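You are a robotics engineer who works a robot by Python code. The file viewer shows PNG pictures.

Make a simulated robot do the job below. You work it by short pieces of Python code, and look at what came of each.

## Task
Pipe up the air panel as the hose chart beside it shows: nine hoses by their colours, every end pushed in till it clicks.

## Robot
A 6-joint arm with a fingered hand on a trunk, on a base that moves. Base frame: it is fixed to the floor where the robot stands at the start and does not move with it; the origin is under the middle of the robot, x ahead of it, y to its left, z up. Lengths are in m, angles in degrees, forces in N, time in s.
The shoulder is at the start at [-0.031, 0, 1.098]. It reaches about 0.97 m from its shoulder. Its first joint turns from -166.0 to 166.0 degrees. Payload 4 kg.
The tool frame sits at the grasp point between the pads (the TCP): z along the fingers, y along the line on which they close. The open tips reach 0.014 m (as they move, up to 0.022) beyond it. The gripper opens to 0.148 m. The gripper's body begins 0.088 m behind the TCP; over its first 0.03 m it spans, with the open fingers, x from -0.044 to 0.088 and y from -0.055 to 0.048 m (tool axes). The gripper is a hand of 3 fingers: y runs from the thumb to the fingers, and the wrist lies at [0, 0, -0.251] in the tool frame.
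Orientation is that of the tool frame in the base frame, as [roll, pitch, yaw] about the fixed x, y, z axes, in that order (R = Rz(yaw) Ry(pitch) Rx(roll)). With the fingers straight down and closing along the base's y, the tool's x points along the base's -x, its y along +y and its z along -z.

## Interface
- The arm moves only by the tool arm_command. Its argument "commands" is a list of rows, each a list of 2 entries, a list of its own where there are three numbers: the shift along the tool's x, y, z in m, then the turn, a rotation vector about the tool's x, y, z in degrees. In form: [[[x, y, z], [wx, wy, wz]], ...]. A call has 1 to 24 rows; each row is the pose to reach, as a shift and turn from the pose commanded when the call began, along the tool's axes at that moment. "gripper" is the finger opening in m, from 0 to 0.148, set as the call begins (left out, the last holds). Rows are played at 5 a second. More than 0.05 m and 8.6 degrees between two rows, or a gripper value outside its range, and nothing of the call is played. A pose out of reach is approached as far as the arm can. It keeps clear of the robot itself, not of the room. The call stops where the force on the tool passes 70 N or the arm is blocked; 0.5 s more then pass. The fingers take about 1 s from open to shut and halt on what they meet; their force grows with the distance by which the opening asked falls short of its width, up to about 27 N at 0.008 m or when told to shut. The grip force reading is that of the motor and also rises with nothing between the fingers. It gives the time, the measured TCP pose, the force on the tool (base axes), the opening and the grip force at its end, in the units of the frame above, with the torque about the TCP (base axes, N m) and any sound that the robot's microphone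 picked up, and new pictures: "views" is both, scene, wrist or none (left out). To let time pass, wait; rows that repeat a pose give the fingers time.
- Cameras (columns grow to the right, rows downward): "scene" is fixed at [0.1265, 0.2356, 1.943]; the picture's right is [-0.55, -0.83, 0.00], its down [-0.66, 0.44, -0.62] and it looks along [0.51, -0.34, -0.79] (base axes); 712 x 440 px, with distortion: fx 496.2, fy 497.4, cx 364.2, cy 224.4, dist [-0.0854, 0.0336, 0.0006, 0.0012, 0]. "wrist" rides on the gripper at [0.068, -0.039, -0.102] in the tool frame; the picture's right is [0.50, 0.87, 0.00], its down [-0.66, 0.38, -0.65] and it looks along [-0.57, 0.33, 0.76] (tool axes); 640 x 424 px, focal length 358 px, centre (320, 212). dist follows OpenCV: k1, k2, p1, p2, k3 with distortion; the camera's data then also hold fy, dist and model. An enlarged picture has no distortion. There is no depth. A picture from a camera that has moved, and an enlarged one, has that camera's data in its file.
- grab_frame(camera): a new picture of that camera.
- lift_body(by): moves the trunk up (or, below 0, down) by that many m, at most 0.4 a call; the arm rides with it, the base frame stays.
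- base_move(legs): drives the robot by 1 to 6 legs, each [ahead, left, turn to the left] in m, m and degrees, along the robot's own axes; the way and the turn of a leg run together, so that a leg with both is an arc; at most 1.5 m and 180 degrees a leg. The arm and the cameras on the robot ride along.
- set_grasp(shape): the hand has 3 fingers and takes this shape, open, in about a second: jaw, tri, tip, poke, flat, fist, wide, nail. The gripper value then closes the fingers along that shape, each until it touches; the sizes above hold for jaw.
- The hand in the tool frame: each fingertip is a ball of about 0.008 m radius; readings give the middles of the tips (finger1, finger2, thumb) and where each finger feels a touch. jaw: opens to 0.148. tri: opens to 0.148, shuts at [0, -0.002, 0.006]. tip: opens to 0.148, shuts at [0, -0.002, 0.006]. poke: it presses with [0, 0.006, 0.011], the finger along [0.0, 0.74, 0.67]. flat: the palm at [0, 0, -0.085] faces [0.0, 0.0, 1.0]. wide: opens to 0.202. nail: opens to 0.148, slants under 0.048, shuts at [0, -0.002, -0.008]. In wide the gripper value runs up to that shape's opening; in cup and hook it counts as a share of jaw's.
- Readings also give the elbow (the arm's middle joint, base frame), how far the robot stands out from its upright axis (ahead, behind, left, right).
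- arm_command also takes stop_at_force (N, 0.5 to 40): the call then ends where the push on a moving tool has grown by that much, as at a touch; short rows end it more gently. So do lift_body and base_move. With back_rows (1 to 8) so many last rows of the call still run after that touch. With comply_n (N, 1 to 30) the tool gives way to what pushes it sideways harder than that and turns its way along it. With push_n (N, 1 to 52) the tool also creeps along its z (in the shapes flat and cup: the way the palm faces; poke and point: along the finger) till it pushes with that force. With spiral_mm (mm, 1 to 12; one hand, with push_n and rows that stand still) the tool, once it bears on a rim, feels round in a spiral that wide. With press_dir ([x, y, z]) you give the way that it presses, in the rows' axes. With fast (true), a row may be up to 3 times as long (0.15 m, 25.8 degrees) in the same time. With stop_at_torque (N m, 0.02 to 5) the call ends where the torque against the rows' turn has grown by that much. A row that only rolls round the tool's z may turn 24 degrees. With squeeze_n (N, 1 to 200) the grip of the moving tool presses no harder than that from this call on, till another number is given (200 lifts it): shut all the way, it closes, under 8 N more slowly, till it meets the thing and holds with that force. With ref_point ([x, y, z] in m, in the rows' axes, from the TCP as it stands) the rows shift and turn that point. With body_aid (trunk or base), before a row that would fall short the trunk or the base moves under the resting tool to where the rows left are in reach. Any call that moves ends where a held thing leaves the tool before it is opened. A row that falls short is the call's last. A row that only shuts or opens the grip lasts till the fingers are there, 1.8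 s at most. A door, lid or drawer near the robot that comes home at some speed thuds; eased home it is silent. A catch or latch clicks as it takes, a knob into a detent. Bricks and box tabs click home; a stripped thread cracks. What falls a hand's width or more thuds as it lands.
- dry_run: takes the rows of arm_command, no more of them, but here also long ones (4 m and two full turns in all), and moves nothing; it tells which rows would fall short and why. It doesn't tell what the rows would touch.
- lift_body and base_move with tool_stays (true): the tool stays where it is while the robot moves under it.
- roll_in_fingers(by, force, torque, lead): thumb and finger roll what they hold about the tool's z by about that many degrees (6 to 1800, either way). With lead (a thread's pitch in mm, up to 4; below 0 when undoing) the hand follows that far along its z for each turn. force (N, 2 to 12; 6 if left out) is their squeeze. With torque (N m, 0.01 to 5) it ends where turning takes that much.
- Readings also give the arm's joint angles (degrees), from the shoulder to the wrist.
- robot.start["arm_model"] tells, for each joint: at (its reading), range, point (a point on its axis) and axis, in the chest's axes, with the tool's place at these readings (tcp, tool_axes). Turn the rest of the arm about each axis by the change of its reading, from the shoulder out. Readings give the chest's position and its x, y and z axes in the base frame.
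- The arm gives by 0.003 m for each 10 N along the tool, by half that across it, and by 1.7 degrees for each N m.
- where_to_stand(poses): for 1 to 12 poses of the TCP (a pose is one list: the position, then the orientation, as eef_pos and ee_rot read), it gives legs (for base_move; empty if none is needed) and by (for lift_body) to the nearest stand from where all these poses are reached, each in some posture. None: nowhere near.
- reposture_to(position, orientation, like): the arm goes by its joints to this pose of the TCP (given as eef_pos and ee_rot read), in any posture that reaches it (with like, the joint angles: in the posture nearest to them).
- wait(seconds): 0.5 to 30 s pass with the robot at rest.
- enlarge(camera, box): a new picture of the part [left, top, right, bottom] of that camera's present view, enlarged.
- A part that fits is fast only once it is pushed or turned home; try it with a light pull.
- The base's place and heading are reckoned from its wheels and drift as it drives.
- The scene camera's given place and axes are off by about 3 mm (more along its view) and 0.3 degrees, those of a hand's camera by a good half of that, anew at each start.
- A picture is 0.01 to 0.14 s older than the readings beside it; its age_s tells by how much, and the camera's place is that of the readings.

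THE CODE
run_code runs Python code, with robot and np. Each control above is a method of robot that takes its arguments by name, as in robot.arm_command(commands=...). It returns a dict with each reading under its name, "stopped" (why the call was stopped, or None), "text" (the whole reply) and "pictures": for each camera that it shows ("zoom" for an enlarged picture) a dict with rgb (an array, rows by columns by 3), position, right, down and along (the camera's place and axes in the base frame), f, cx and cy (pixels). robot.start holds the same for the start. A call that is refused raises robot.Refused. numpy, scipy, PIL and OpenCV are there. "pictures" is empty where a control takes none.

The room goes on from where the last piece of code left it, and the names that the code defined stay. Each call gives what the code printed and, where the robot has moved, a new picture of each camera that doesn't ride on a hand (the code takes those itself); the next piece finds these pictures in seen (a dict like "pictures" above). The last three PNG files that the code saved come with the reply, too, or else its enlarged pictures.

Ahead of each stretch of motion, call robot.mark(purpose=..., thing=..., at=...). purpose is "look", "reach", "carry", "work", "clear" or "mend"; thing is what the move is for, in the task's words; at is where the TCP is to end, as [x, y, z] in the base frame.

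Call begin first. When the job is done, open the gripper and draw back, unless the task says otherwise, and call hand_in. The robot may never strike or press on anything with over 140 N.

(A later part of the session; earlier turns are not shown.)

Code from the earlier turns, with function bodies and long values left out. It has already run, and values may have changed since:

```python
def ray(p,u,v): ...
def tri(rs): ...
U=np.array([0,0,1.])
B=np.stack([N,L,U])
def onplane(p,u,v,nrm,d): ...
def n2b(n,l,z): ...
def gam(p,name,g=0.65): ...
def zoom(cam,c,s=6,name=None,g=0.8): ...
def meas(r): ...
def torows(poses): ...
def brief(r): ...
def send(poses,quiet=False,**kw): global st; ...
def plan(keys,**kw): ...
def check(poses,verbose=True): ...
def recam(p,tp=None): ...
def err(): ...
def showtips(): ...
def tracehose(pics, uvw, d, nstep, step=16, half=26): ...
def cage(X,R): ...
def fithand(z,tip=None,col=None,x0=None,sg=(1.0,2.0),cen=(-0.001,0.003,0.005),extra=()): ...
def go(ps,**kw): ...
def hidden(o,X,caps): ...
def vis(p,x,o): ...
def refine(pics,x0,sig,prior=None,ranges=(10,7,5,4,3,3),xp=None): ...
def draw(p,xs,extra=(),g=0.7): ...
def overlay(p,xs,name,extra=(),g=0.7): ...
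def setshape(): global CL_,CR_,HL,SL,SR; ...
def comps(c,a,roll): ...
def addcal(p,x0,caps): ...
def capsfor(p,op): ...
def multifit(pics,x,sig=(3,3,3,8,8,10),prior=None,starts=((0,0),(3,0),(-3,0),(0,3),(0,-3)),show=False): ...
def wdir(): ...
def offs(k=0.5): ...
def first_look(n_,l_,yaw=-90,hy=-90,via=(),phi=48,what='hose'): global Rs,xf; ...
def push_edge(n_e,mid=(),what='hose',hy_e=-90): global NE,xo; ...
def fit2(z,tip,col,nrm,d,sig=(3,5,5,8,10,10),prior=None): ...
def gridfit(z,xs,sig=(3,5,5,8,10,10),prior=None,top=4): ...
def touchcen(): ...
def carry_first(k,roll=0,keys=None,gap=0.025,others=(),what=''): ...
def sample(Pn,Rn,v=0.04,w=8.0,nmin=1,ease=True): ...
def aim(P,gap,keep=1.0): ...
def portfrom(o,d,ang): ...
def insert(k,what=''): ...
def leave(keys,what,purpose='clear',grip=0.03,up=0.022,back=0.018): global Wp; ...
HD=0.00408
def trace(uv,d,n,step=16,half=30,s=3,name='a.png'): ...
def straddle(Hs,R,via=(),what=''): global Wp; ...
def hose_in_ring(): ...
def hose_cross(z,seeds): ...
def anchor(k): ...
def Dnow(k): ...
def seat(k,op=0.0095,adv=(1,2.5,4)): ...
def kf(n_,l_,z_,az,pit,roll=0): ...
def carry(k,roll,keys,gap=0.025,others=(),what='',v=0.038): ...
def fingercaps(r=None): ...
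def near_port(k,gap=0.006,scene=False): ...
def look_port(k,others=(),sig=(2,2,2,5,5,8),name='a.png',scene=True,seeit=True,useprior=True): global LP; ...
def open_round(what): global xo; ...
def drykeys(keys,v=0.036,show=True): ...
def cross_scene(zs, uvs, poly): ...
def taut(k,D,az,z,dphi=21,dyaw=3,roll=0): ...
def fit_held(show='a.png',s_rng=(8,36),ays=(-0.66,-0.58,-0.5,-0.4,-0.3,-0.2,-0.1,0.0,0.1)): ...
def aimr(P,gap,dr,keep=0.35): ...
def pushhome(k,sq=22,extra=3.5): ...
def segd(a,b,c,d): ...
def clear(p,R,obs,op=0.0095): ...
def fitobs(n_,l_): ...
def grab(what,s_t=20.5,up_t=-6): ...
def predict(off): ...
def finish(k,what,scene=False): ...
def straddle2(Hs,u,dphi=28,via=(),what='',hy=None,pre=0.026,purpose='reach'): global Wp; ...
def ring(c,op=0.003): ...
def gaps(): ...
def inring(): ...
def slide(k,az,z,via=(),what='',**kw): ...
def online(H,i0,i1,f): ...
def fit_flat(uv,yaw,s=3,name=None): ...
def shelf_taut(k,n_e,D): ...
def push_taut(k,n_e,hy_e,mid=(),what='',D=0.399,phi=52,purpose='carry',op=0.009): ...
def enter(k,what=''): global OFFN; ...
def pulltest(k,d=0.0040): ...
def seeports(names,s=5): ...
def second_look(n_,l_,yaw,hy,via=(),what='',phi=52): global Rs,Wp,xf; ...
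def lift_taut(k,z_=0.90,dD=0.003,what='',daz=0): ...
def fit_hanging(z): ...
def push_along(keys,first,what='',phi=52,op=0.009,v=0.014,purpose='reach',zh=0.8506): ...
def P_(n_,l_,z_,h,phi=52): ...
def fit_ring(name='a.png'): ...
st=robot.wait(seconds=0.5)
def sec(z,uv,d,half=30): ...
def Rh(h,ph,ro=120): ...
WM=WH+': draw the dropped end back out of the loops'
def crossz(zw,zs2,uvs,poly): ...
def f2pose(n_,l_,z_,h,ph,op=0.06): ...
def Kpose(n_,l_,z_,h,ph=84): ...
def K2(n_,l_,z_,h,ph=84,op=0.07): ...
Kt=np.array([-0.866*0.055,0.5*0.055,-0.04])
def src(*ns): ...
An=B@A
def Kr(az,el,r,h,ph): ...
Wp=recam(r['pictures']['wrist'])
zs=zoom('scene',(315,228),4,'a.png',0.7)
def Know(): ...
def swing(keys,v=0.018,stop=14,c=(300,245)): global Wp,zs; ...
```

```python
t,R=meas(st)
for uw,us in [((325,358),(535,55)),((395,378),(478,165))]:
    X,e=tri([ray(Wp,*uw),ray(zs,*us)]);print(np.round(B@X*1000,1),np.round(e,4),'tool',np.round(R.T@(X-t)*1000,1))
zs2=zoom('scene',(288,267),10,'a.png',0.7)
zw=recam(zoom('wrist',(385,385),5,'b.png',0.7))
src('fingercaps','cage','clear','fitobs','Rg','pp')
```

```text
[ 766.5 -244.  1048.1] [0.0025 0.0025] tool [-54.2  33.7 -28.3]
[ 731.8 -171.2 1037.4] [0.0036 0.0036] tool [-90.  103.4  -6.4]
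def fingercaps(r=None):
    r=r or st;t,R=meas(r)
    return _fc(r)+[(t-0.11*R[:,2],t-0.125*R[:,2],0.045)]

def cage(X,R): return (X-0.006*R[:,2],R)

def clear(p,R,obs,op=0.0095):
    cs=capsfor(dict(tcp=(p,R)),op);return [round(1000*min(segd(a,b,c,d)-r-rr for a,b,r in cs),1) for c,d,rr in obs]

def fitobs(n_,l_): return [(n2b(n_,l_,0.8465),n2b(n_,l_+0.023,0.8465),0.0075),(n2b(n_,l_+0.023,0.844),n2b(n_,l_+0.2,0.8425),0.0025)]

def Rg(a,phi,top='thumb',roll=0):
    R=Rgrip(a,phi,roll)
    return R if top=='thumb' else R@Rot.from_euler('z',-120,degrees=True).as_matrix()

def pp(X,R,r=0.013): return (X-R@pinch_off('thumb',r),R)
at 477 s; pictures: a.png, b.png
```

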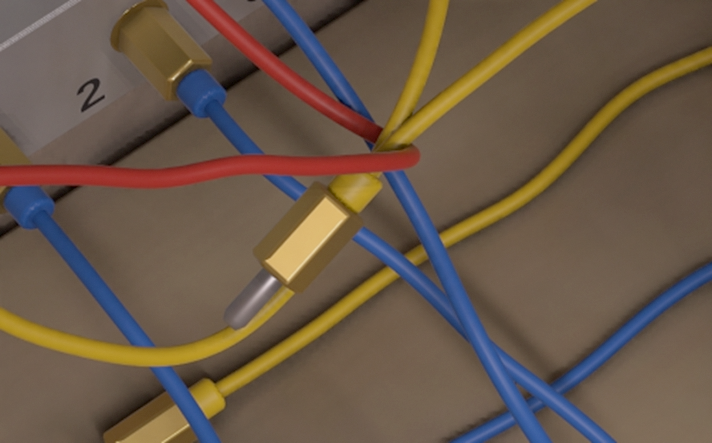

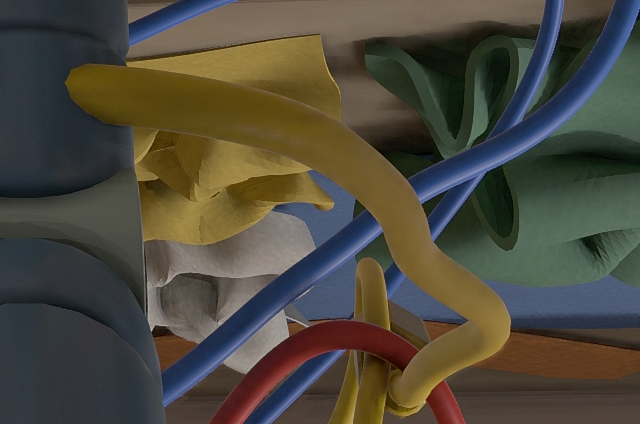

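```python
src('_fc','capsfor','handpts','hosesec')
t,R=meas(st)
for a,b,r_ in fingercaps(): print(np.round(R.T@(a-t)*1000,1),np.round(R.T@(b-t)*1000,1),r_)
for op in (0.003,0.03,0.07,0.10,0.12):
    cs=capsfor(dict(tcp=(np.zeros(3),np.eye(3))),op);print(op,[ (np.round(a*1000).tolist(),np.round(b*1000).tolist()) for a,b,_ in cs[3:6]])
```

```text
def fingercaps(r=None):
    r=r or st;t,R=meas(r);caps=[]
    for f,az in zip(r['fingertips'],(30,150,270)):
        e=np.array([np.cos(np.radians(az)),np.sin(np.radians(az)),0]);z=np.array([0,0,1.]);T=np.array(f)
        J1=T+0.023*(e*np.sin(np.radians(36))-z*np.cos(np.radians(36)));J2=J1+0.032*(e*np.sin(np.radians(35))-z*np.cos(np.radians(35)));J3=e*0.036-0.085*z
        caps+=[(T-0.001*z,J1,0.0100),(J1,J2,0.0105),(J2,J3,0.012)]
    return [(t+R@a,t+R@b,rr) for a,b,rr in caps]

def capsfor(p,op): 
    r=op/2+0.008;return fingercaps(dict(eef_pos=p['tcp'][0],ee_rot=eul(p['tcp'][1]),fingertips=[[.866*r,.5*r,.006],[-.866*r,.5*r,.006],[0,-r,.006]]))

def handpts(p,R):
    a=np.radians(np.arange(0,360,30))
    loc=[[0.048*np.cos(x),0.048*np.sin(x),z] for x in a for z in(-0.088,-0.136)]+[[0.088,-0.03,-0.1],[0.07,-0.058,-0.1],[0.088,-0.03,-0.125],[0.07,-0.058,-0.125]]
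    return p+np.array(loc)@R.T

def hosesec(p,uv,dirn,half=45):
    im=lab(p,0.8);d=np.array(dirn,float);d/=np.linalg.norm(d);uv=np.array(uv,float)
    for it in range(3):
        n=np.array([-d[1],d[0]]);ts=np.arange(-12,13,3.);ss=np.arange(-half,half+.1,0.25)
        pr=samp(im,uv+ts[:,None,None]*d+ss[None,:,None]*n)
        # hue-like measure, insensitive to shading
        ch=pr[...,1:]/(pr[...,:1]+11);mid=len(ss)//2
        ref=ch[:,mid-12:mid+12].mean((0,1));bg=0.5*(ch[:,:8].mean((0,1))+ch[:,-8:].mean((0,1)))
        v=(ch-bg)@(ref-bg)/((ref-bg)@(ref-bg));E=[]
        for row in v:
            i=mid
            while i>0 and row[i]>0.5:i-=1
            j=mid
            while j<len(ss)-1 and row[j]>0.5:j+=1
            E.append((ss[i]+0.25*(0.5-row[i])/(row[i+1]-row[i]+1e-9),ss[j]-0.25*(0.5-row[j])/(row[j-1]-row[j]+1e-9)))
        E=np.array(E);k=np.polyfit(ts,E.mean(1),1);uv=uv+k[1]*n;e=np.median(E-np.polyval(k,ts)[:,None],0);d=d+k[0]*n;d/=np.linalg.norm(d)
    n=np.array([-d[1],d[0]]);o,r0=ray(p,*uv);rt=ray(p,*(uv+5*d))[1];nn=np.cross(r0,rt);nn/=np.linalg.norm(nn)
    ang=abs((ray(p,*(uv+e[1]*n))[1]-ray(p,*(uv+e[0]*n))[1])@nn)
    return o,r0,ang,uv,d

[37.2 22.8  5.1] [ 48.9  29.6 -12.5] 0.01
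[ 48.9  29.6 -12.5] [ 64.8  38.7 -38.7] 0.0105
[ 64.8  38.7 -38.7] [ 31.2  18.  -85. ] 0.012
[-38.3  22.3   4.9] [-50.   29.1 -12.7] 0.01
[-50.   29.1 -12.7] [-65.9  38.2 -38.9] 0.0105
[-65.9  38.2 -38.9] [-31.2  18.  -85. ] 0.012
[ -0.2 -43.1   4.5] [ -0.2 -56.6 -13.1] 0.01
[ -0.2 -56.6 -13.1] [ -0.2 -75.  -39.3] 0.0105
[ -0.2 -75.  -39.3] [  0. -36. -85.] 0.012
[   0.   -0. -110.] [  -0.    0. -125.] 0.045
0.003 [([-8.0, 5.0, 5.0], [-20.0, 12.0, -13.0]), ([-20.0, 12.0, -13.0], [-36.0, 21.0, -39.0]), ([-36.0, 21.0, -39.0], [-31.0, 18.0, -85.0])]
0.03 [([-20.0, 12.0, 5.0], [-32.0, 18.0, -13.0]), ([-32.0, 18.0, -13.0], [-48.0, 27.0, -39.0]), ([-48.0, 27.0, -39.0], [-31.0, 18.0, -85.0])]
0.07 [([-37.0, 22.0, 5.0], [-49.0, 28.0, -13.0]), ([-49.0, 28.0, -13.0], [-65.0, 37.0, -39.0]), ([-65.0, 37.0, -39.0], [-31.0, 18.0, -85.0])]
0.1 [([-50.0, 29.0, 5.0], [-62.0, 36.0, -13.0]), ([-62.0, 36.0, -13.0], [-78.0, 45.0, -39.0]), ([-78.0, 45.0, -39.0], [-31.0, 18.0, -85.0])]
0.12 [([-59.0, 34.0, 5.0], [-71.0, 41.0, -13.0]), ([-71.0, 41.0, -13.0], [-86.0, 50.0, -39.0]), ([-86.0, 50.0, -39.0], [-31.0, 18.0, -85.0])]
at 477 s; pictures: none, as the robot has not moved
```

```python
t,R=meas(st);Ft=np.array([-0.059,0.034,-0.028]);F0=B@(t+R@Ft);print(np.round(F0,3),np.linalg.norm(F0-An))
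def Fpose(X,h,ph,ro): R=Rh(h,ph,ro);return (n2b(*X)-R@Ft,R)
ks=[Fpose((0.764,-0.243,1.053),68,45,135),Fpose((0.763,-0.243,1.062),48,6,172)]
df=np.array([0.866*0.574,-0.5*0.574,0.819]);print('finger dir',np.round(B@ks[-1][1]@df,2),'pull',np.round((An-[0.763,-0.243,1.062])/0.171,2))
ps=plan(ks,v=0.03);Q=check(ps);print(np.round(Q[::2]))
for p,R_ in ps[::3]+ps[-1:]:
    cs=capsfor(dict(tcp=(p,R_)),0.07);P=np.array([B@c[0] for c in cs]+[B@c[1] for c in cs]);print(np.round(B@p,3),'max n',round(P[:,0].max(),3),'max l',round(P[:,1].max(),3),'min z',round(P[:,2].min(),3),'rF',round(np.linalg.norm(B@(p+R_@Ft)-An),3))
print(robot.dry_run(commands=torows(ps))['text'])
```

```text
[ 0.769 -0.24   1.049] 0.16937187132414777
finger dir [ 0.18  0.88 -0.44] pull [0.25 0.96 0.15]
rows 16 qend [  26.  -17.  138.  105.   75. -142.] margin [131.  67.   9.  59.  28.  17.] min|J6| 75 max step [3. 2. 4. 7. 2. 2.] err 0.0 body max n 0.806 min z 0.956
[[  15.   -2.   82.   13.   87. -154.]
 [  19.   -4.   89.   22.   83. -153.]
 [  25.   -7.   97.   36.   80. -155.]
 [  30.   -9.  105.   49.   79. -155.]
 [  32.  -10.  112.   61.   79. -152.]
 [  33.  -11.  120.   72.   79. -149.]
 [  32.  -13.  128.   85.   78. -147.]
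 [  29.  -15.  135.   99.   76. -143.]
 [  26.  -17.  138.  105.   75. -142.]]
[ 0.759 -0.299  1.003] max n 0.816 max l -0.233 min z 0.994 rF 0.169
[ 0.744 -0.281  0.991] max n 0.786 max l -0.239 min z 0.974 rF 0.171
[ 0.738 -0.259  0.987] max n 0.765 max l -0.234 min z 0.961 rF 0.173
[ 0.738 -0.233  0.992] max n 0.768 max l -0.21 min z 0.954 rF 0.173
[ 0.738 -0.207  1.006] max n 0.769 max l -0.176 min z 0.946 rF 0.173
[ 0.739 -0.19   1.017] max n 0.769 max l -0.158 min z 0.948 rF 0.171
[ 0.739 -0.19   1.017] max n 0.769 max l -0.158 min z 0.948 rF 0.171
every row is in reach
fingertips at the last pose, as now bent (base frame): [[0.729, -0.068, 1.04], [0.79, -0.11, 1.05], [0.763, -0.098, 0.981]]
at 477 s; pictures: scene
```

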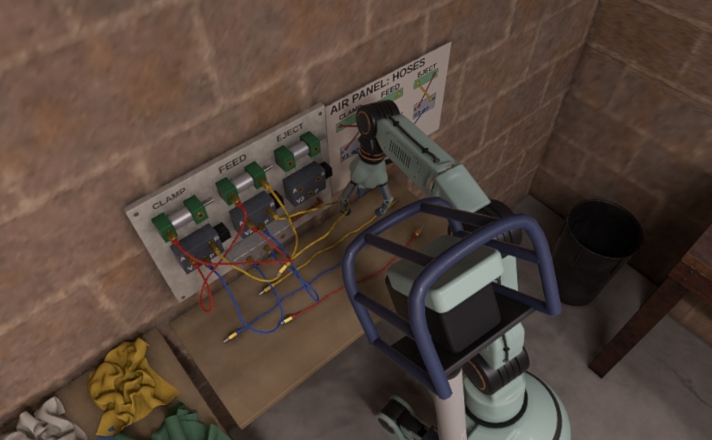

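```python
Fe=np.array([0.765,-0.241,1.068]);pull=(An-Fe)/np.linalg.norm(An-Fe)
ks=[Fpose((0.766,-0.240,1.055),68,46,142),Fpose(Fe,46,9,188)]
print('finger dir',np.round(B@ks[-1][1]@df,2),np.degrees(np.arccos(B@ks[-1][1]@df@pull)))
back=Fpose(Fe-0.06*pull+[0.005,0,0.012],46,9,188)
ps=plan(ks,v=0.03);Q=check(ps+[back]);print(np.round(Q[-2:]))
print(robot.dry_run(commands=torows(ps+[back]))['text'])
```

```text
finger dir [ 0.16  0.93 -0.34] 27.128363072068833
rows 18 qend [  38.  -20.  135.   96.   80. -117.] margin [126.  62.  10.  61.  28.  18.] min|J6| 67 max step [14.  3.  4.  7. 13.  3.] err 0.0 body max n 0.806 min z 0.984
[[  24.  -22.  137.  103.   67. -118.]
 [  38.  -20.  135.   96.   80. -117.]]
would fall short: row 18 (row 18: the arm would meet the robot's body; short by 0.011 m and 0.0 degrees; the last pose is in reach with the trunk moved by 0.05 m; with body_aid the robot looks for a place from which the rows are in reach)
fingertips at the last pose, as now bent (base frame): [[0.73, -0.119, 1.074], [0.788, -0.165, 1.063], [0.745, -0.143, 1.005]]
at 477 s; pictures: scene
```

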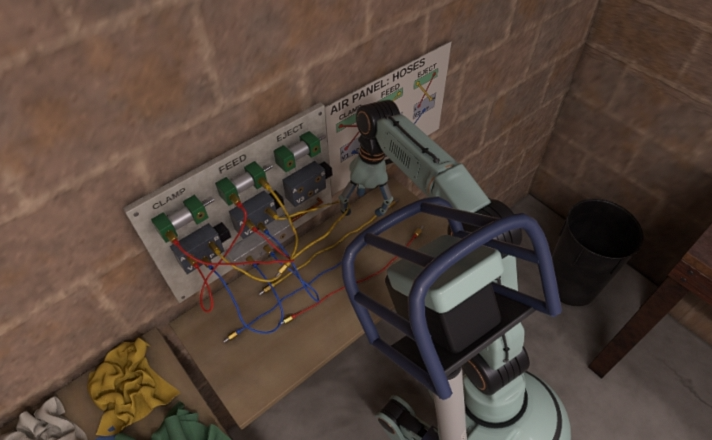

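```python
for Fe,h,ph,ro in [((0.770,-0.242,1.075),46,15,198),((0.770,-0.242,1.075),52,12,192),((0.775,-0.243,1.08),50,18,200),((0.775,-0.243,1.08),56,12,190)]:
    Fe=np.array(Fe);pull=(An-Fe)/np.linalg.norm(An-Fe)
    ks=[Fpose((0.768,-0.240,1.058),70,50,145),Fpose(Fe,h,ph,ro)]
    back=Fpose(Fe-0.06*pull+[0.008,0,0.015],h,ph,ro)
    ps=plan(ks,v=0.03);Q=check(ps+[back])
    print(Fe,h,ph,ro,round(np.degrees(np.arccos(B@ks[-1][1]@df@pull))),robot.dry_run(commands=torows(ps+[back]))['text'][:110])
```

```text
rows 19 qend [ 37. -22. 128.  89.  76. -97.] margin [127.  59.  15.  70.  28.  18.] min|J6| 62 max step [14.  3.  4.  6. 14.  5.] err 0.0 body max n 0.807 min z 1.005
[ 0.77  -0.242  1.075] 46 15 198 24 would fall short: row 19 (row 19: the arm would meet the robot's body; short by 0.009 m and 0.0 degrees; the l
rows 18 qend [  40.  -17.  127.   89.   85. -108.] margin [124.  63.  16.  70.  28.  18.] min|J6| 73 max step [13.  3.  4.  6. 12.  4.] err 0.0 body max n 0.807 min z 1.002
[ 0.77  -0.242  1.075] 52 12 192 26 would fall short: row 18 (row 18: the arm would meet the robot's body; short by 0.016 m and 0.0 degrees; the l
rows 19 qend [ 38. -20. 123.  84.  80. -92.] margin [126.  61.  20.  77.  28.  18.] min|J6| 67 max step [13.  3.  4.  6. 13.  6.] err 0.0 body max n 0.807 min z 1.007
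[ 0.775 -0.243  1.08 ] 50 18 200 24 would fall short: row 19 (row 19: the arm would meet the robot's body; short by 0.017 m and 0.0 degrees; the l
rows 18 qend [  41.  -14.  123.   87.   89. -110.] margin [123.  66.  19.  73.  26.  18.] min|J6| 78 max step [11.  4.  5.  6. 11.  4.] err 0.0 body max n 0.806 min z 1.003
[ 0.775 -0.243  1.08 ] 56 12 190 27 every row is in reach
fingertips at the last pose, as now bent (base frame): [[0.733, -0.132, 1.095], [0.797,
at 477 s; pictures: scene
```

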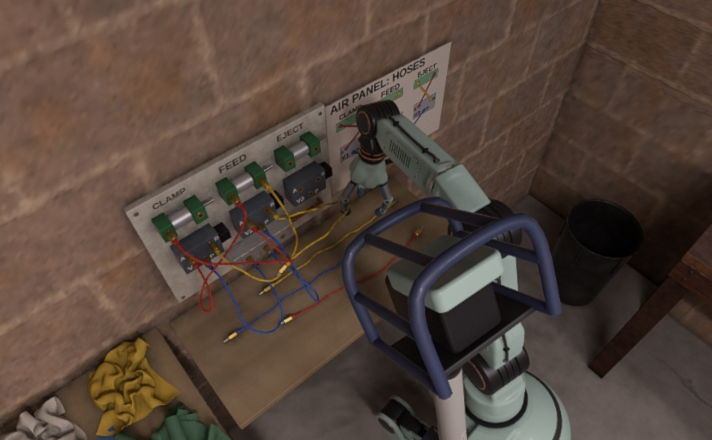

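```python
robot.mark(purpose='mend',thing=WM,at=ps[-1][0].tolist())
r=go(ps,views='wrist')
Wp=recam(r['pictures']['wrist']);gam(Wp,'w.png',0.7);zs=zoom('scene',(305,240),4,'a.png',0.7)
```

```text
t 480.7 tcp nlz [ 0.7345 -0.1907  1.0571] F nlz [-0.6 -0.5  0.1] M [-0.03, 0.02, 0.06] w 0.0698 gf 0.1 q [  30.  -18.  128.   92.   80. -110.]
    fingertips: [[0.0372, 0.0228, 0.0061], [-0.0366, 0.0211, 0.0058], [-0.0002, -0.0431, 0.0055]]
    joints allow a turn about the tool's z of: [280.0, -60.0]
at 481 s; pictures: scene, w.png, a.png
```

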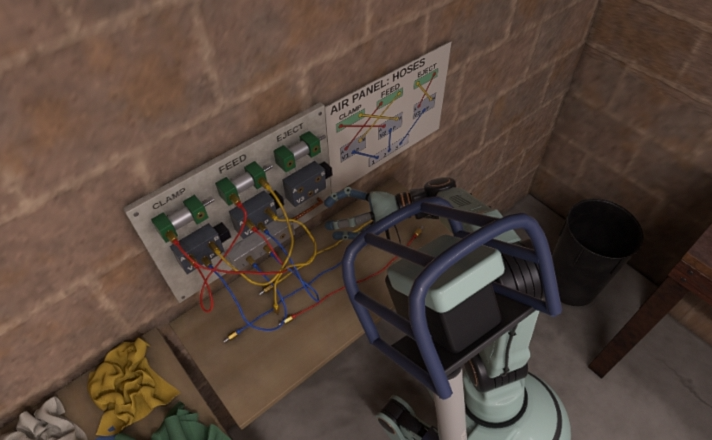

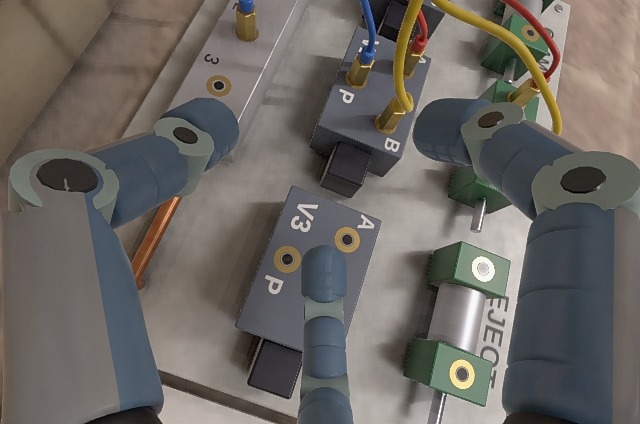

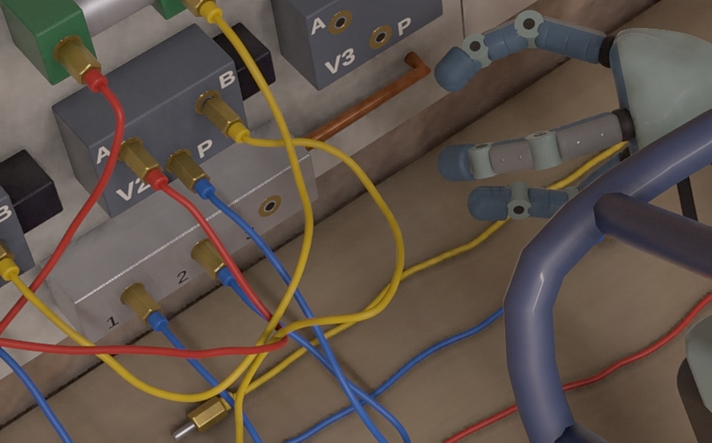

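```python
zs=zoom('scene',(290,268),4,'a.png',0.7)
zw=recam(zoom('wrist',(440,70),3,'b.png',0.7))
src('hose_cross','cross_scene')
print(HD)
```

```text
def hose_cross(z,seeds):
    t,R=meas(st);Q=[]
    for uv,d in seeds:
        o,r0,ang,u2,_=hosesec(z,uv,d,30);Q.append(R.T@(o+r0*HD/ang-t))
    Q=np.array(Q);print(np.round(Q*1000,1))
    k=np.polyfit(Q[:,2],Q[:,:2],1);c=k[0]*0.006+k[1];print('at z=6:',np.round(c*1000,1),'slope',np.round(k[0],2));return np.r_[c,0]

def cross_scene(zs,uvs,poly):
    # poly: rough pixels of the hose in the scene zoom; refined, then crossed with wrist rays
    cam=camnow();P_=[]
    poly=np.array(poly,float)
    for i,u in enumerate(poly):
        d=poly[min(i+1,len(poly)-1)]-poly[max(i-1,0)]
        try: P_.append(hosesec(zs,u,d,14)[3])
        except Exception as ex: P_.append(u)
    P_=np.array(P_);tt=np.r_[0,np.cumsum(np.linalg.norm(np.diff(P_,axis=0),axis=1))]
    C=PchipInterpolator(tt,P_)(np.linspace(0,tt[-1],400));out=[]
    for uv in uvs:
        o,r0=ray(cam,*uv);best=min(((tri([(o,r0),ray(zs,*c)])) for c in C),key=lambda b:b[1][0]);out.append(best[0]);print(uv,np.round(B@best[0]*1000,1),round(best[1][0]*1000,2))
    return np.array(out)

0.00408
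at 481 s; pictures: a.png, b.png
```

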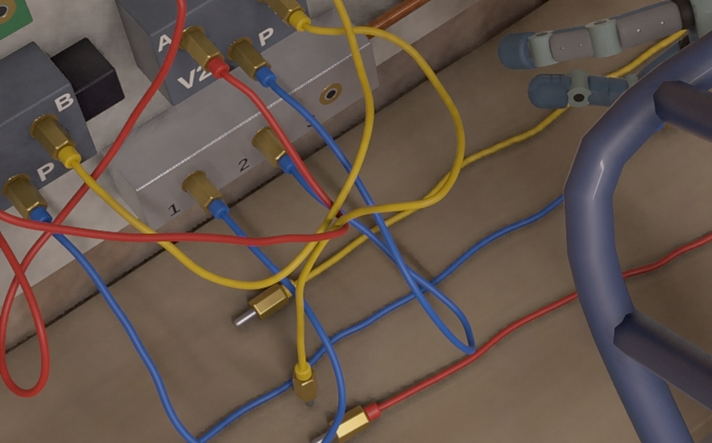

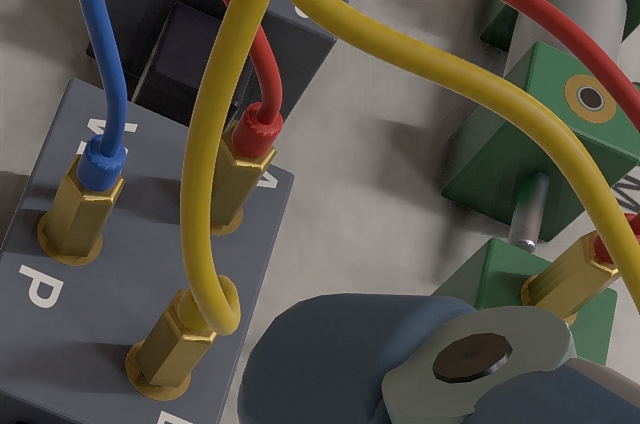

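```python
poly=[(310,24),(345,30),(385,34),(415,52),(440,90),(458,130),(460,165),(440,195),(400,207),(365,210),(338,225)]
Xs=crossz(zw,zs,[(222,322),(198,270),(200,180),(218,90),(245,10)],poly)
for u in poly[3:]:
    print(u,[np.round(B@onplane(zs,*u,U,z_)*1000).tolist() for z_ in (1.02,1.05,1.08)])
```

```text
[ 769.5 -115.1 1083.3] 2.44
[ 756.7 -120.1 1075.2] 0.03
[ 738.8 -120.4 1068. ] 0.08
[ 725.7 -118.  1064.3] 0.11
[ 714.9 -115.9 1062.6] 0.1
(415, 52) [[791.0, -142.0, 1020.0], [771.0, -130.0, 1050.0], [750.0, -118.0, 1080.0]]
(440, 90) [[759.0, -136.0, 1020.0], [739.0, -125.0, 1050.0], [720.0, -113.0, 1080.0]]
(458, 130) [[729.0, -127.0, 1020.0], [710.0, -115.0, 1050.0], [692.0, -104.0, 1080.0]]
(460, 165) [[709.0, -113.0, 1020.0], [691.0, -102.0, 1050.0], [673.0, -91.0, 1080.0]]
(440, 195) [[700.0, -92.0, 1020.0], [682.0, -82.0, 1050.0], [664.0, -71.0, 1080.0]]
(400, 207) [[708.0, -70.0, 1020.0], [690.0, -60.0, 1050.0], [672.0, -51.0, 1080.0]]
(365, 210) [[719.0, -54.0, 1020.0], [701.0, -45.0, 1050.0], [682.0, -36.0, 1080.0]]
(338, 225) [[721.0, -36.0, 1020.0], [702.0, -28.0, 1050.0], [684.0, -20.0, 1080.0]]
at 481 s; pictures: none, as the robot has not moved
```

```python
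def H(n_,l_,z_,h,ph,ro=120): return (n2b(n_,l_,z_),Rh(h,ph,ro))
ks=[H(0.722,-0.175,1.095,38,42,155),H(0.716,-0.112,1.088,7,74)]
ps=plan(ks,v=0.03);Q=check(ps)
bight=[np.array(x) for x in [(0.806,-0.08,1.088),(0.79,-0.088,1.088),(0.77,-0.115,1.083),(0.74,-0.12,1.068),(0.705,-0.112,1.057),(0.69,-0.10,1.05),(0.685,-0.084,1.045),(0.697,-0.063,1.038),(0.718,-0.035,1.025)]]
obs=[(n2b(*a),n2b(*b),0.002) for a,b in zip(bight[:-1],bight[1:])]
print([min(clear(p,R,obs,0.05)) for p,R in ps])
robot.mark(purpose='mend',thing=WM,at=n2b(0.722,-0.105,1.04).tolist())
if min(min(clear(p,R,obs,0.05)) for p,R in ps)>2:
    r=go(ps,gripper=0.045,views='wrist')
    Wp=recam(r['pictures']['wrist']);gam(Wp,'w.png',0.7);zs=zoom('scene',(295,250),4,'a.png',0.7)
```

```text
rows 12 qend [-30. -11.  83. -14.  82. -34.] margin [134.  53.  19.  72.  33.  62.] min|J6| 52 max step [10.  6.  7. 18.  9. 15.] err 0.0 body max n 0.738 min z 1.032
[np.float64(38.1), np.float64(37.8), np.float64(38.0), np.float64(38.1), np.float64(37.4), np.float64(34.7), np.float64(29.1), np.float64(21.7), np.float64(16.3), np.float64(11.6), np.float64(8.0), np.float64(8.0)]
t 483.5 tcp nlz [ 0.7167 -0.1148  1.0958] F nlz [-0.4  0.5  0.3] M [-0.03, 0.02, 0.01] w 0.0448 gf 0.2 q [-28. -12.  82. -12.  82. -35.]
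    fingertips: [[0.026, 0.0149, 0.0063], [-0.0264, 0.0142, 0.0059], [0.0004, -0.0307, 0.0057]]
    joints allow a turn about the tool's z of: [200.0, -130.0]
at 483 s; pictures: scene, w.png, a.png
```

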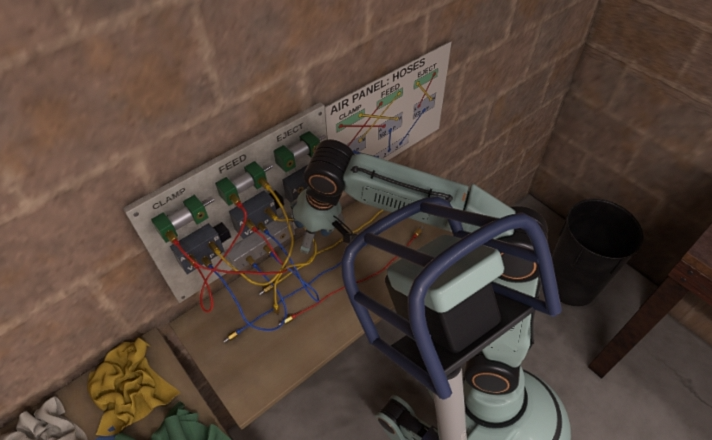

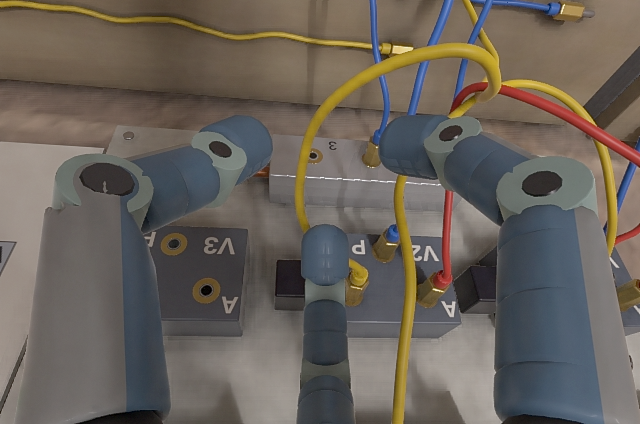

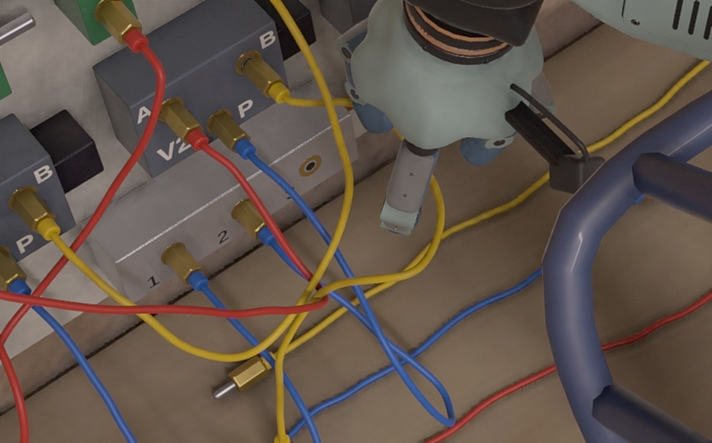

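```python
zs0=zoom('scene',(290,268),4)
poly=[(310,24),(345,30),(385,34),(415,52),(440,90),(458,130),(460,165),(440,195),(400,207),(365,210),(338,225)]
Xs=crossz(Wp,zs0,[(303,220),(302,170),(318,118),(360,80),(410,58),(460,49),(492,65),(490,92)],poly)
print(err());showtips()
t,R=meas(st)
print([np.round(R.T@(X-t)*1000).tolist() for X in Xs])
```

```text
[ 775.2 -118.1 1072.3] 0.71
[ 741.8 -121.6 1066.3] 0.05
[ 716.1 -116.9 1059.3] 0.07
[ 693.1 -104.6 1063.6] 0.09
[ 719.8  -67.9 1006.7] 0.05
[ 666.1  -84.7 1083.6] 0.01
[ 687.2  -56.  1056.7] 0.03
[ 661.7  -85.4 1106.6] 0.13
meas-cmd mm [ 0.7 -2.8  7.8] deg [ 1.41 -0.52 -0.38]
tips nlz mm [[701.1, -90.3, 1086.0], [747.0, -112.3, 1098.7], [706.4, -142.3, 1085.2]]
[[-47.0, 15.0, 39.0], [-18.0, -2.0, 35.0], [8.0, -8.0, 35.0], [33.0, -5.0, 25.0], [37.0, 29.0, 89.0], [60.0, 6.0, -1.0], [59.0, 36.0, 32.0], [58.0, 8.0, -24.0]]
at 483 s; pictures: 979_zoom.png
```

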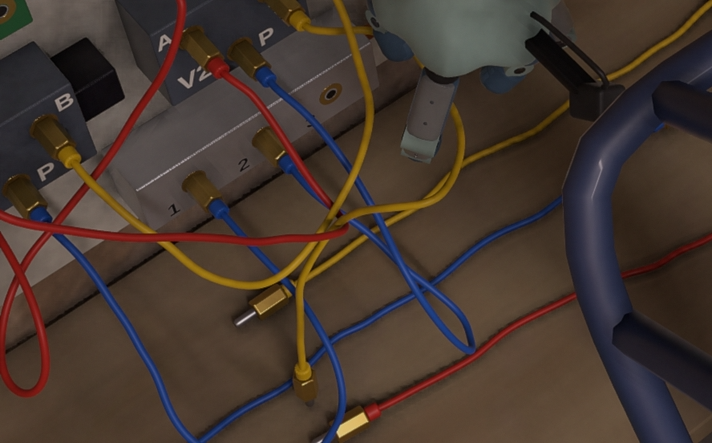

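```python
ps=plan([H(0.720,-0.104,1.066,7,74),H(0.722,-0.104,1.044,7,74),H(0.722,-0.116,1.036,6,75)],v=0.016)
print([min(clear(p,R,obs,0.045)) for p,R in ps])
robot.mark(purpose='mend',thing=WM,at=ps[-1][0].tolist())
r=go(ps,views='wrist');print(err())
Wp=recam(r['pictures']['wrist']);gam(Wp,'w.png',0.7);zs=zoom('scene',(295,250),4,'a.png',0.7)
```

```text
[np.float64(5.6), np.float64(5.6), np.float64(1.7), np.float64(-7.1), np.float64(-8.6), np.float64(-9.8)]
t 484.9 tcp nlz [ 0.7204 -0.1167  1.0431] F nlz [ 0.9 -0.   0.3] M [-0.04, 0.0, 0.0] w 0.0448 gf 0.0 q [-26. -12.  91. -11.  74. -34.]
    fingertips: [[0.026, 0.0149, 0.0063], [-0.0264, 0.0142, 0.0059], [0.0004, -0.0307, 0.0057]]
    joints allow a turn about the tool's z of: [200.0, -130.0]
meas-cmd mm [-1.6 -0.7  7.1] deg [ 1.71 -0.41 -0.08]
at 485 s; pictures: scene, w.png, a.png
```

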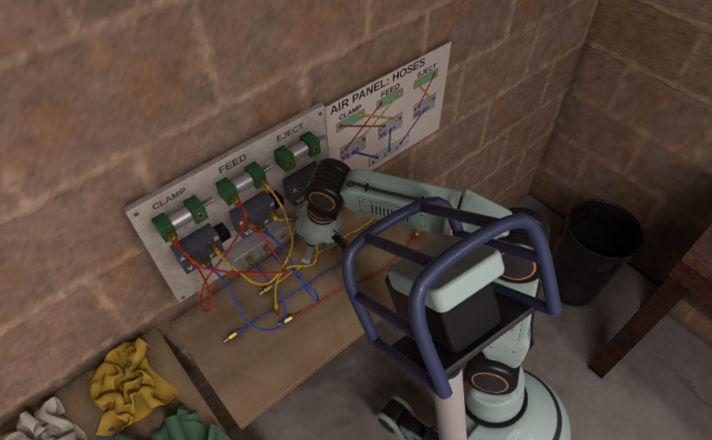

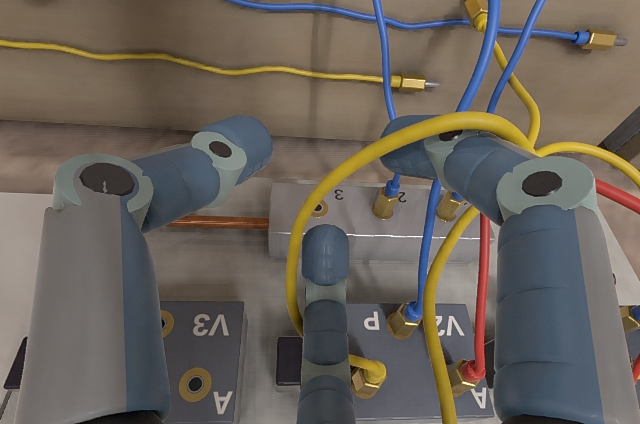

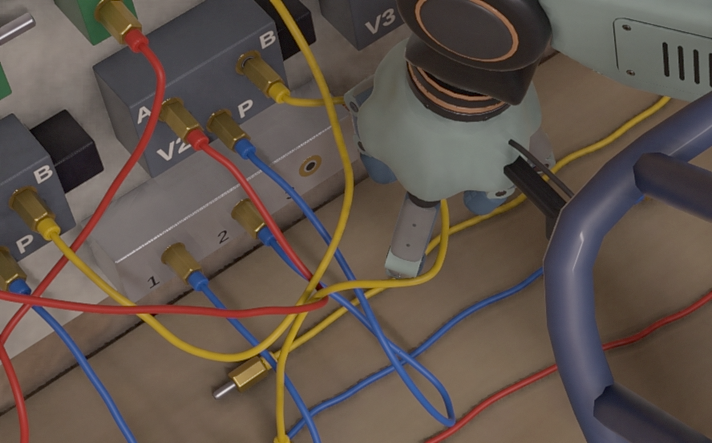

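```python
ks=[H(0.720,-0.145,1.022,3,78),H(0.712,-0.205,1.018,0,80)]
ps=plan(ks,v=0.012,ease=False);Q=check(ps)
Ft2=np.array([-0.052,0.030,-0.030]);Ft1=np.array([0.052,0.030,-0.030])
def rad(p,R): return round(np.linalg.norm(B@(p+R@Ft2)-An),3),np.round(B@(p+R@Ft1),3)
print(rad(*ps[-1]))
robot.mark(purpose='mend',thing=WM,at=ps[-1][0].tolist())
r=go(ps,gripper=0.068,views='wrist',stop_at_force=5);print(err(),rad(*meas(st)))
Wp=recam(r['pictures']['wrist']);gam(Wp,'w.png',0.7);zs=zoom('scene',(305,255),4,'a.png',0.7)
```

```text
rows 8 qend [-11. -15.  96.  -6.  75. -43.] margin [138.  69.  51. 152.  39. 129.] min|J6| 74 max step [2. 1. 1. 1. 1. 2.] err 0.0 body max n 0.749 min z 1.096
(np.float64(0.135), array([ 0.677, -0.153,  1.042]))
t 486.5 tcp nlz [ 0.7214 -0.1288  1.0346] F nlz [1.5 4.8 1.5] M [-0.23, -0.1, 0.3] w 0.0686 gf 0.0 q [-24. -11.  91. -10.  75. -35.]
    fingertips: [[0.0365, 0.0202, 0.006], [-0.0367, 0.0231, 0.0058], [0.0007, -0.0411, 0.0061]]
    joints allow a turn about the tool's z of: [200.0, -130.0]
    stopped in row 3: the force on the tool changed by as much as was asked; the commanded pose now lies on the row's line, as far along as the tool got
meas-cmd mm [0. 0. 0.] deg [0. 0. 0.] (np.float64(0.058), array([ 0.681, -0.08 ,  1.058]))
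at 487 s; pictures: scene, w.png, a.png
```

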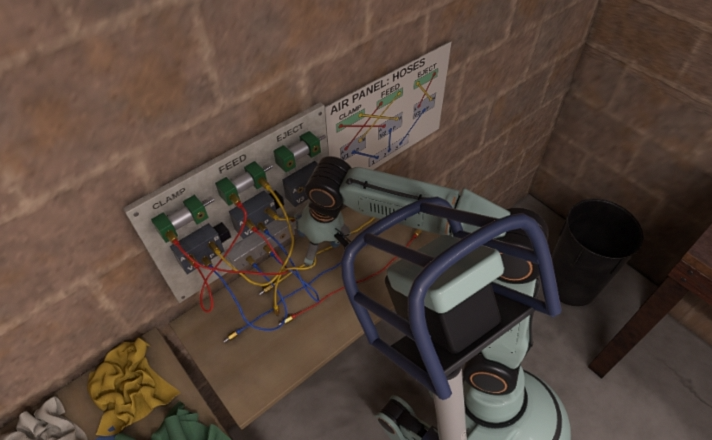

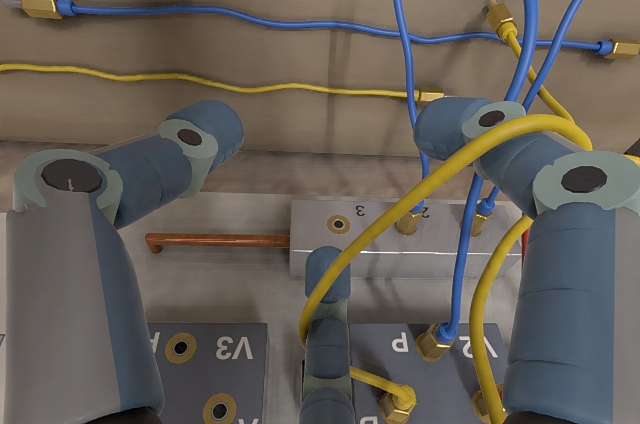

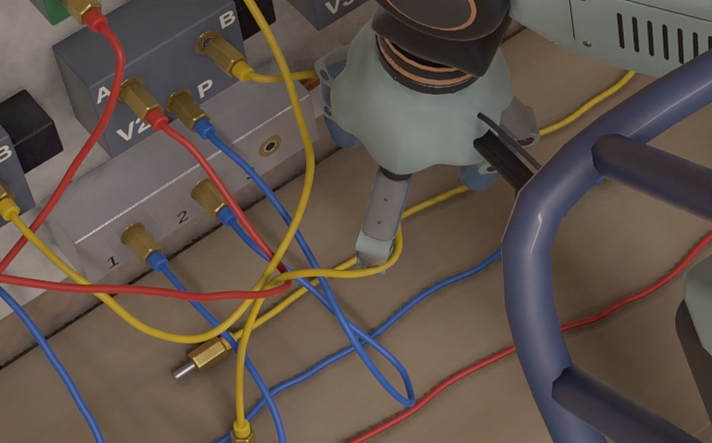

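```python
ks=[H(0.708,-0.108,1.034,-8,80),H(0.692,-0.086,1.033,-30,84),H(0.693,-0.066,1.032,-52,86)]
ps=plan(ks,v=0.014);Q=check(ps)
robot.mark(purpose='mend',thing=WM,at=ps[-1][0].tolist())
r=go(ps,gripper=0.026,views='wrist',stop_at_force=5);print(err());showtips()
Wp=recam(r['pictures']['wrist']);gam(Wp,'w.png',0.7);zs=zoom('scene',(290,262),4,'a.png',0.7)
```

```text
rows 9 qend [-35.  -1.  79. -12.  91.  31.] margin [129.  73.  56. 150.  24. 137.] min|J6| 75 max step [ 3.  2.  2.  2.  4. 10.] err 0.0 body max n 0.746 min z 1.11
t 489.9 tcp nlz [ 0.6945 -0.0807  1.0321] F nlz [4.  1.1 2.2] M [-0.04, 0.02, 0.16] w 0.0253 gf 0.0 q [-34.  -4.  82. -13.  89.  13.]
    fingertips: [[0.0179, 0.0113, 0.0061], [-0.0181, 0.0106, 0.0046], [0.0003, -0.0207, 0.0062]]
    joints allow a turn about the tool's z of: [160.0, -180.0]
    stopped in row 7: the force on the tool changed by as much as was asked; the commanded pose now lies on the row's line, as far along as the tool got
meas-cmd mm [0. 0. 0.] deg [0. 0. 0.]
tips nlz mm [[697.5, -60.1, 1024.9], [712.0, -92.8, 1029.6], [676.1, -89.7, 1025.1]]
at 490 s; pictures: scene, w.png, a.png
```

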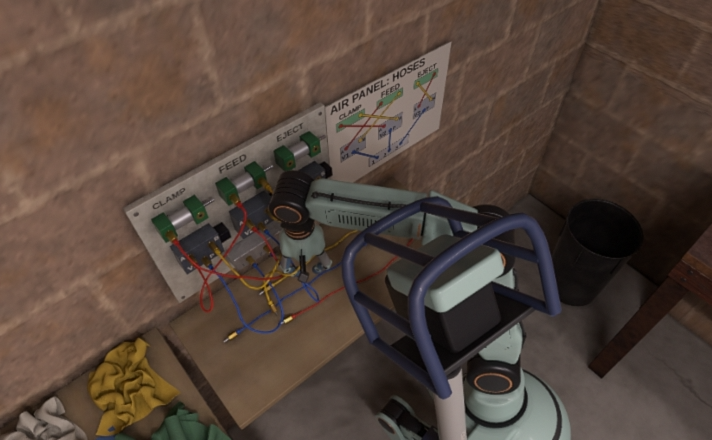

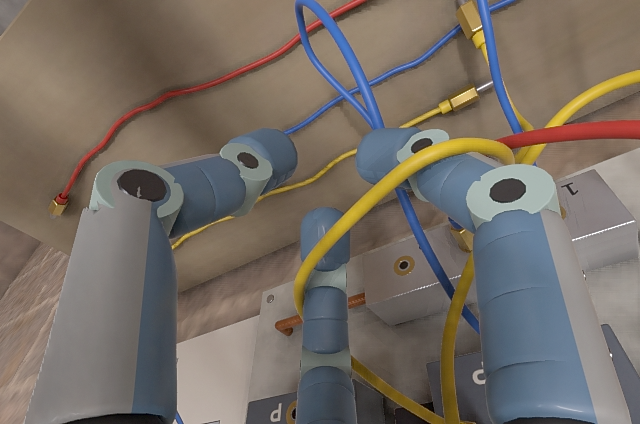

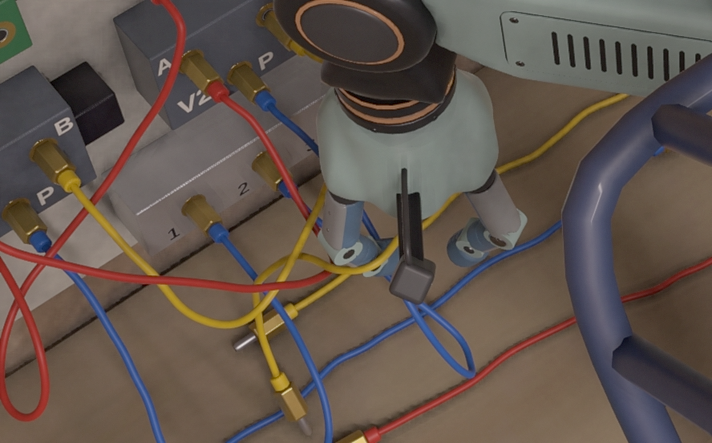

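```python
def Q2(op,z=-0.02): r_=op/2+0.008+0.7*(0.006-z);return np.array([-0.866*r_,0.5*r_,z])
def Q1(op,z=-0.02): return Q2(op,z)*[-1,1,1]
def sph(az,el,r): return An+r*np.array([np.cos(np.radians(el))*np.cos(np.radians(az)),np.cos(np.radians(el))*np.sin(np.radians(az)),np.sin(np.radians(el))])
def unsph(X): u=X-An;return round(np.degrees(np.arctan2(u[1],u[0])),1),round(np.degrees(np.arcsin(u[2]/np.linalg.norm(u))),1),round(np.linalg.norm(u),4)
t,R=meas(st);X2=B@(t+R@Q2(0.0253));print(np.round(X2,3),unsph(X2),'h2',np.degrees(np.arctan2(*(B@R@Q2(0.02,0.0)*[1,1,0])[1::-1])))
def Pq(X,q,h,ph): R=Rh(h,ph);return (n2b(*X)-R@q,R)
r0=unsph(X2)[2]
ks=[Pq(sph(-140,-22,r0-0.003),Q2(0.026),-44,82),Pq(sph(-108,-10,r0-0.006),Q2(0.026),-40,76)]
ps=plan(ks,v=0.014);Q=check(ps)
for p,R_ in ps[::2]+ps[-1:]: print(np.round(B@p,3),unsph(B@(p+R_@Q2(0.026))),np.round(B@(p+R_@Q1(0.026)),3))
```

```text
[ 0.725 -0.101  1.056] (np.float64(-165.0), np.float64(-20.8), np.float64(0.0904)) h2 -34.69982047027475
rows 8 qend [-26.  -2.  78. -19.  87.  11.] margin [130.  80.  65. 145.  26. 154.] min|J6| 87 max step [2. 0. 1. 1. 0. 3.] err 0.0 body max n 0.785 min z 1.111
[ 0.699 -0.086  1.031] (np.float64(-159.7), np.float64(-21.5), np.float64(0.0901)) [ 0.703 -0.046  1.049]
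[ 0.717 -0.105  1.03 ] (np.float64(-141.1), np.float64(-22.0), np.float64(0.0876)) [ 0.725 -0.066  1.047]
[ 0.737 -0.123  1.035] (np.float64(-123.3), np.float64(-17.7), np.float64(0.0843)) [ 0.743 -0.082  1.051]
[ 0.753 -0.135  1.043] (np.float64(-110.0), np.float64(-11.1), np.float64(0.0841)) [ 0.757 -0.094  1.058]
[ 0.755 -0.137  1.044] (np.float64(-108.0), np.float64(-10.0), np.float64(0.0844)) [ 0.759 -0.096  1.059]
at 490 s; pictures: none, as the robot has not moved
```

```python
robot.mark(purpose='mend',thing=WM,at=ps[-1][0].tolist())
r=go(ps,views='wrist',stop_at_force=9);print(err());showtips()
Wp=recam(r['pictures']['wrist']);gam(Wp,'w.png',0.7);zs=zoom('scene',(290,255),4,'a.png',0.7)
```

```text
t 494.1 tcp nlz [ 0.7535 -0.1361  1.0461] F nlz [-0.2  4.7 -0.1] M [-0.19, -0.08, 0.19] w 0.0253 gf 0.2 q [-26.  -2.  78. -19.  87.  11.]
    fingertips: [[0.0184, 0.01, 0.0063], [-0.0173, 0.0108, 0.0053], [0.0003, -0.0207, 0.0062]]
    joints allow a turn about the tool's z of: [160.0, -180.0]
meas-cmd mm [-1.7  1.1  1.7] deg [ 0.18  0.07 -0.08]
tips nlz mm [[758.1, -116.5, 1037.4], [770.1, -149.1, 1045.8], [735.4, -144.0, 1037.5]]
at 494 s; pictures: scene, w.png, a.png
```

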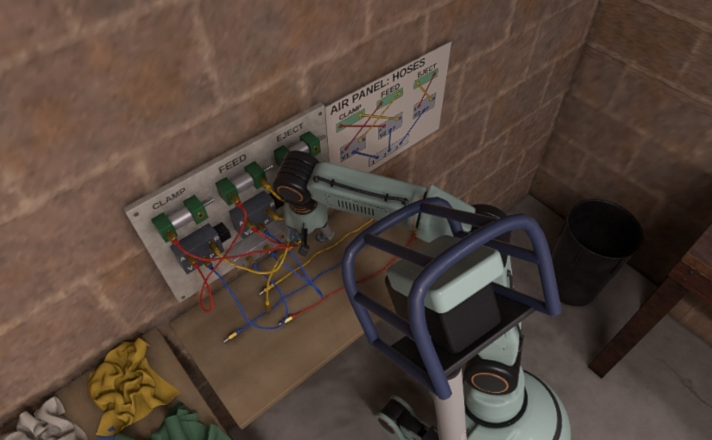

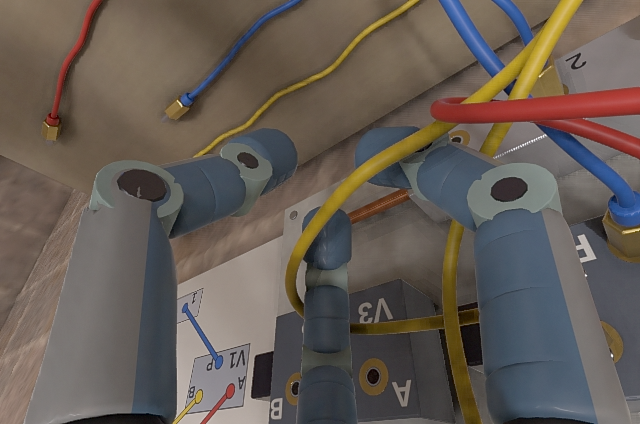

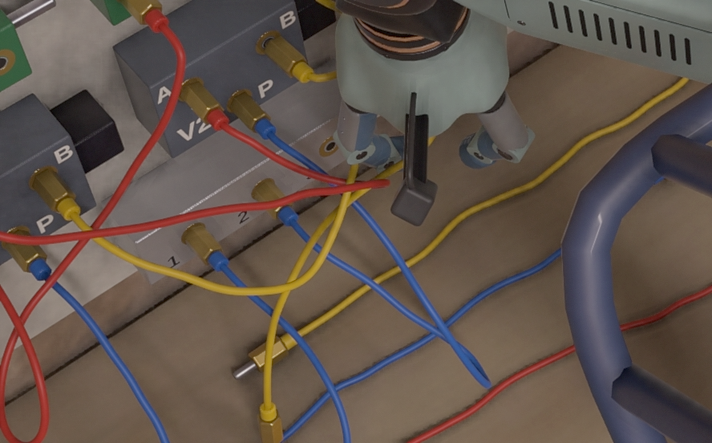

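```python
X2=sph(-108,-10,0.082)
robot.mark(purpose='mend',thing=WM,at=Pq(X2,Q2(0.102),-38,76)[0].tolist())
for op,h in [(0.05,-41),(0.076,-40),(0.102,-37)]:
    k=Pq(X2,Q2(op),h,77)
    r=send([k],gripper=op,quiet=True);print(np.round(B@np.array(st['ft_force']),1),st['gripper_width'])
    if np.linalg.norm(st['ft_force'])>10: break
brief(st);showtips()
Wp=recam(robot.grab_frame(camera='wrist')['pictures']['wrist']);gam(Wp,'w.png',0.7);zs=zoom('scene',(285,255),4,'a.png',0.7)
```

```text
[-0.4  4.3 -0.1] 0.0527
[ 0.7  1.7 -0.2] 0.0799
[0.3 0.1 0.5] 0.1067
t 496.5 tcp nlz [ 0.7221 -0.1147  1.0378] F nlz [0.3 0.1 0.5] M [0.02, -0.03, -0.03] w 0.1067 gf 0.0 q [-31.  -5.  83. -19.  86.  13.]
    fingertips: [[0.0569, 0.0348, 0.0047], [-0.0572, 0.0321, 0.0046], [0.0004, -0.0595, 0.0063]]
    joints allow a turn about the tool's z of: [150.0, -180.0]
tips nlz mm [[733.7, -49.8, 1026.4], [773.4, -154.7, 1047.6], [668.8, -138.5, 1025.0]]
at 497 s; pictures: scene, w.png, a.png
```

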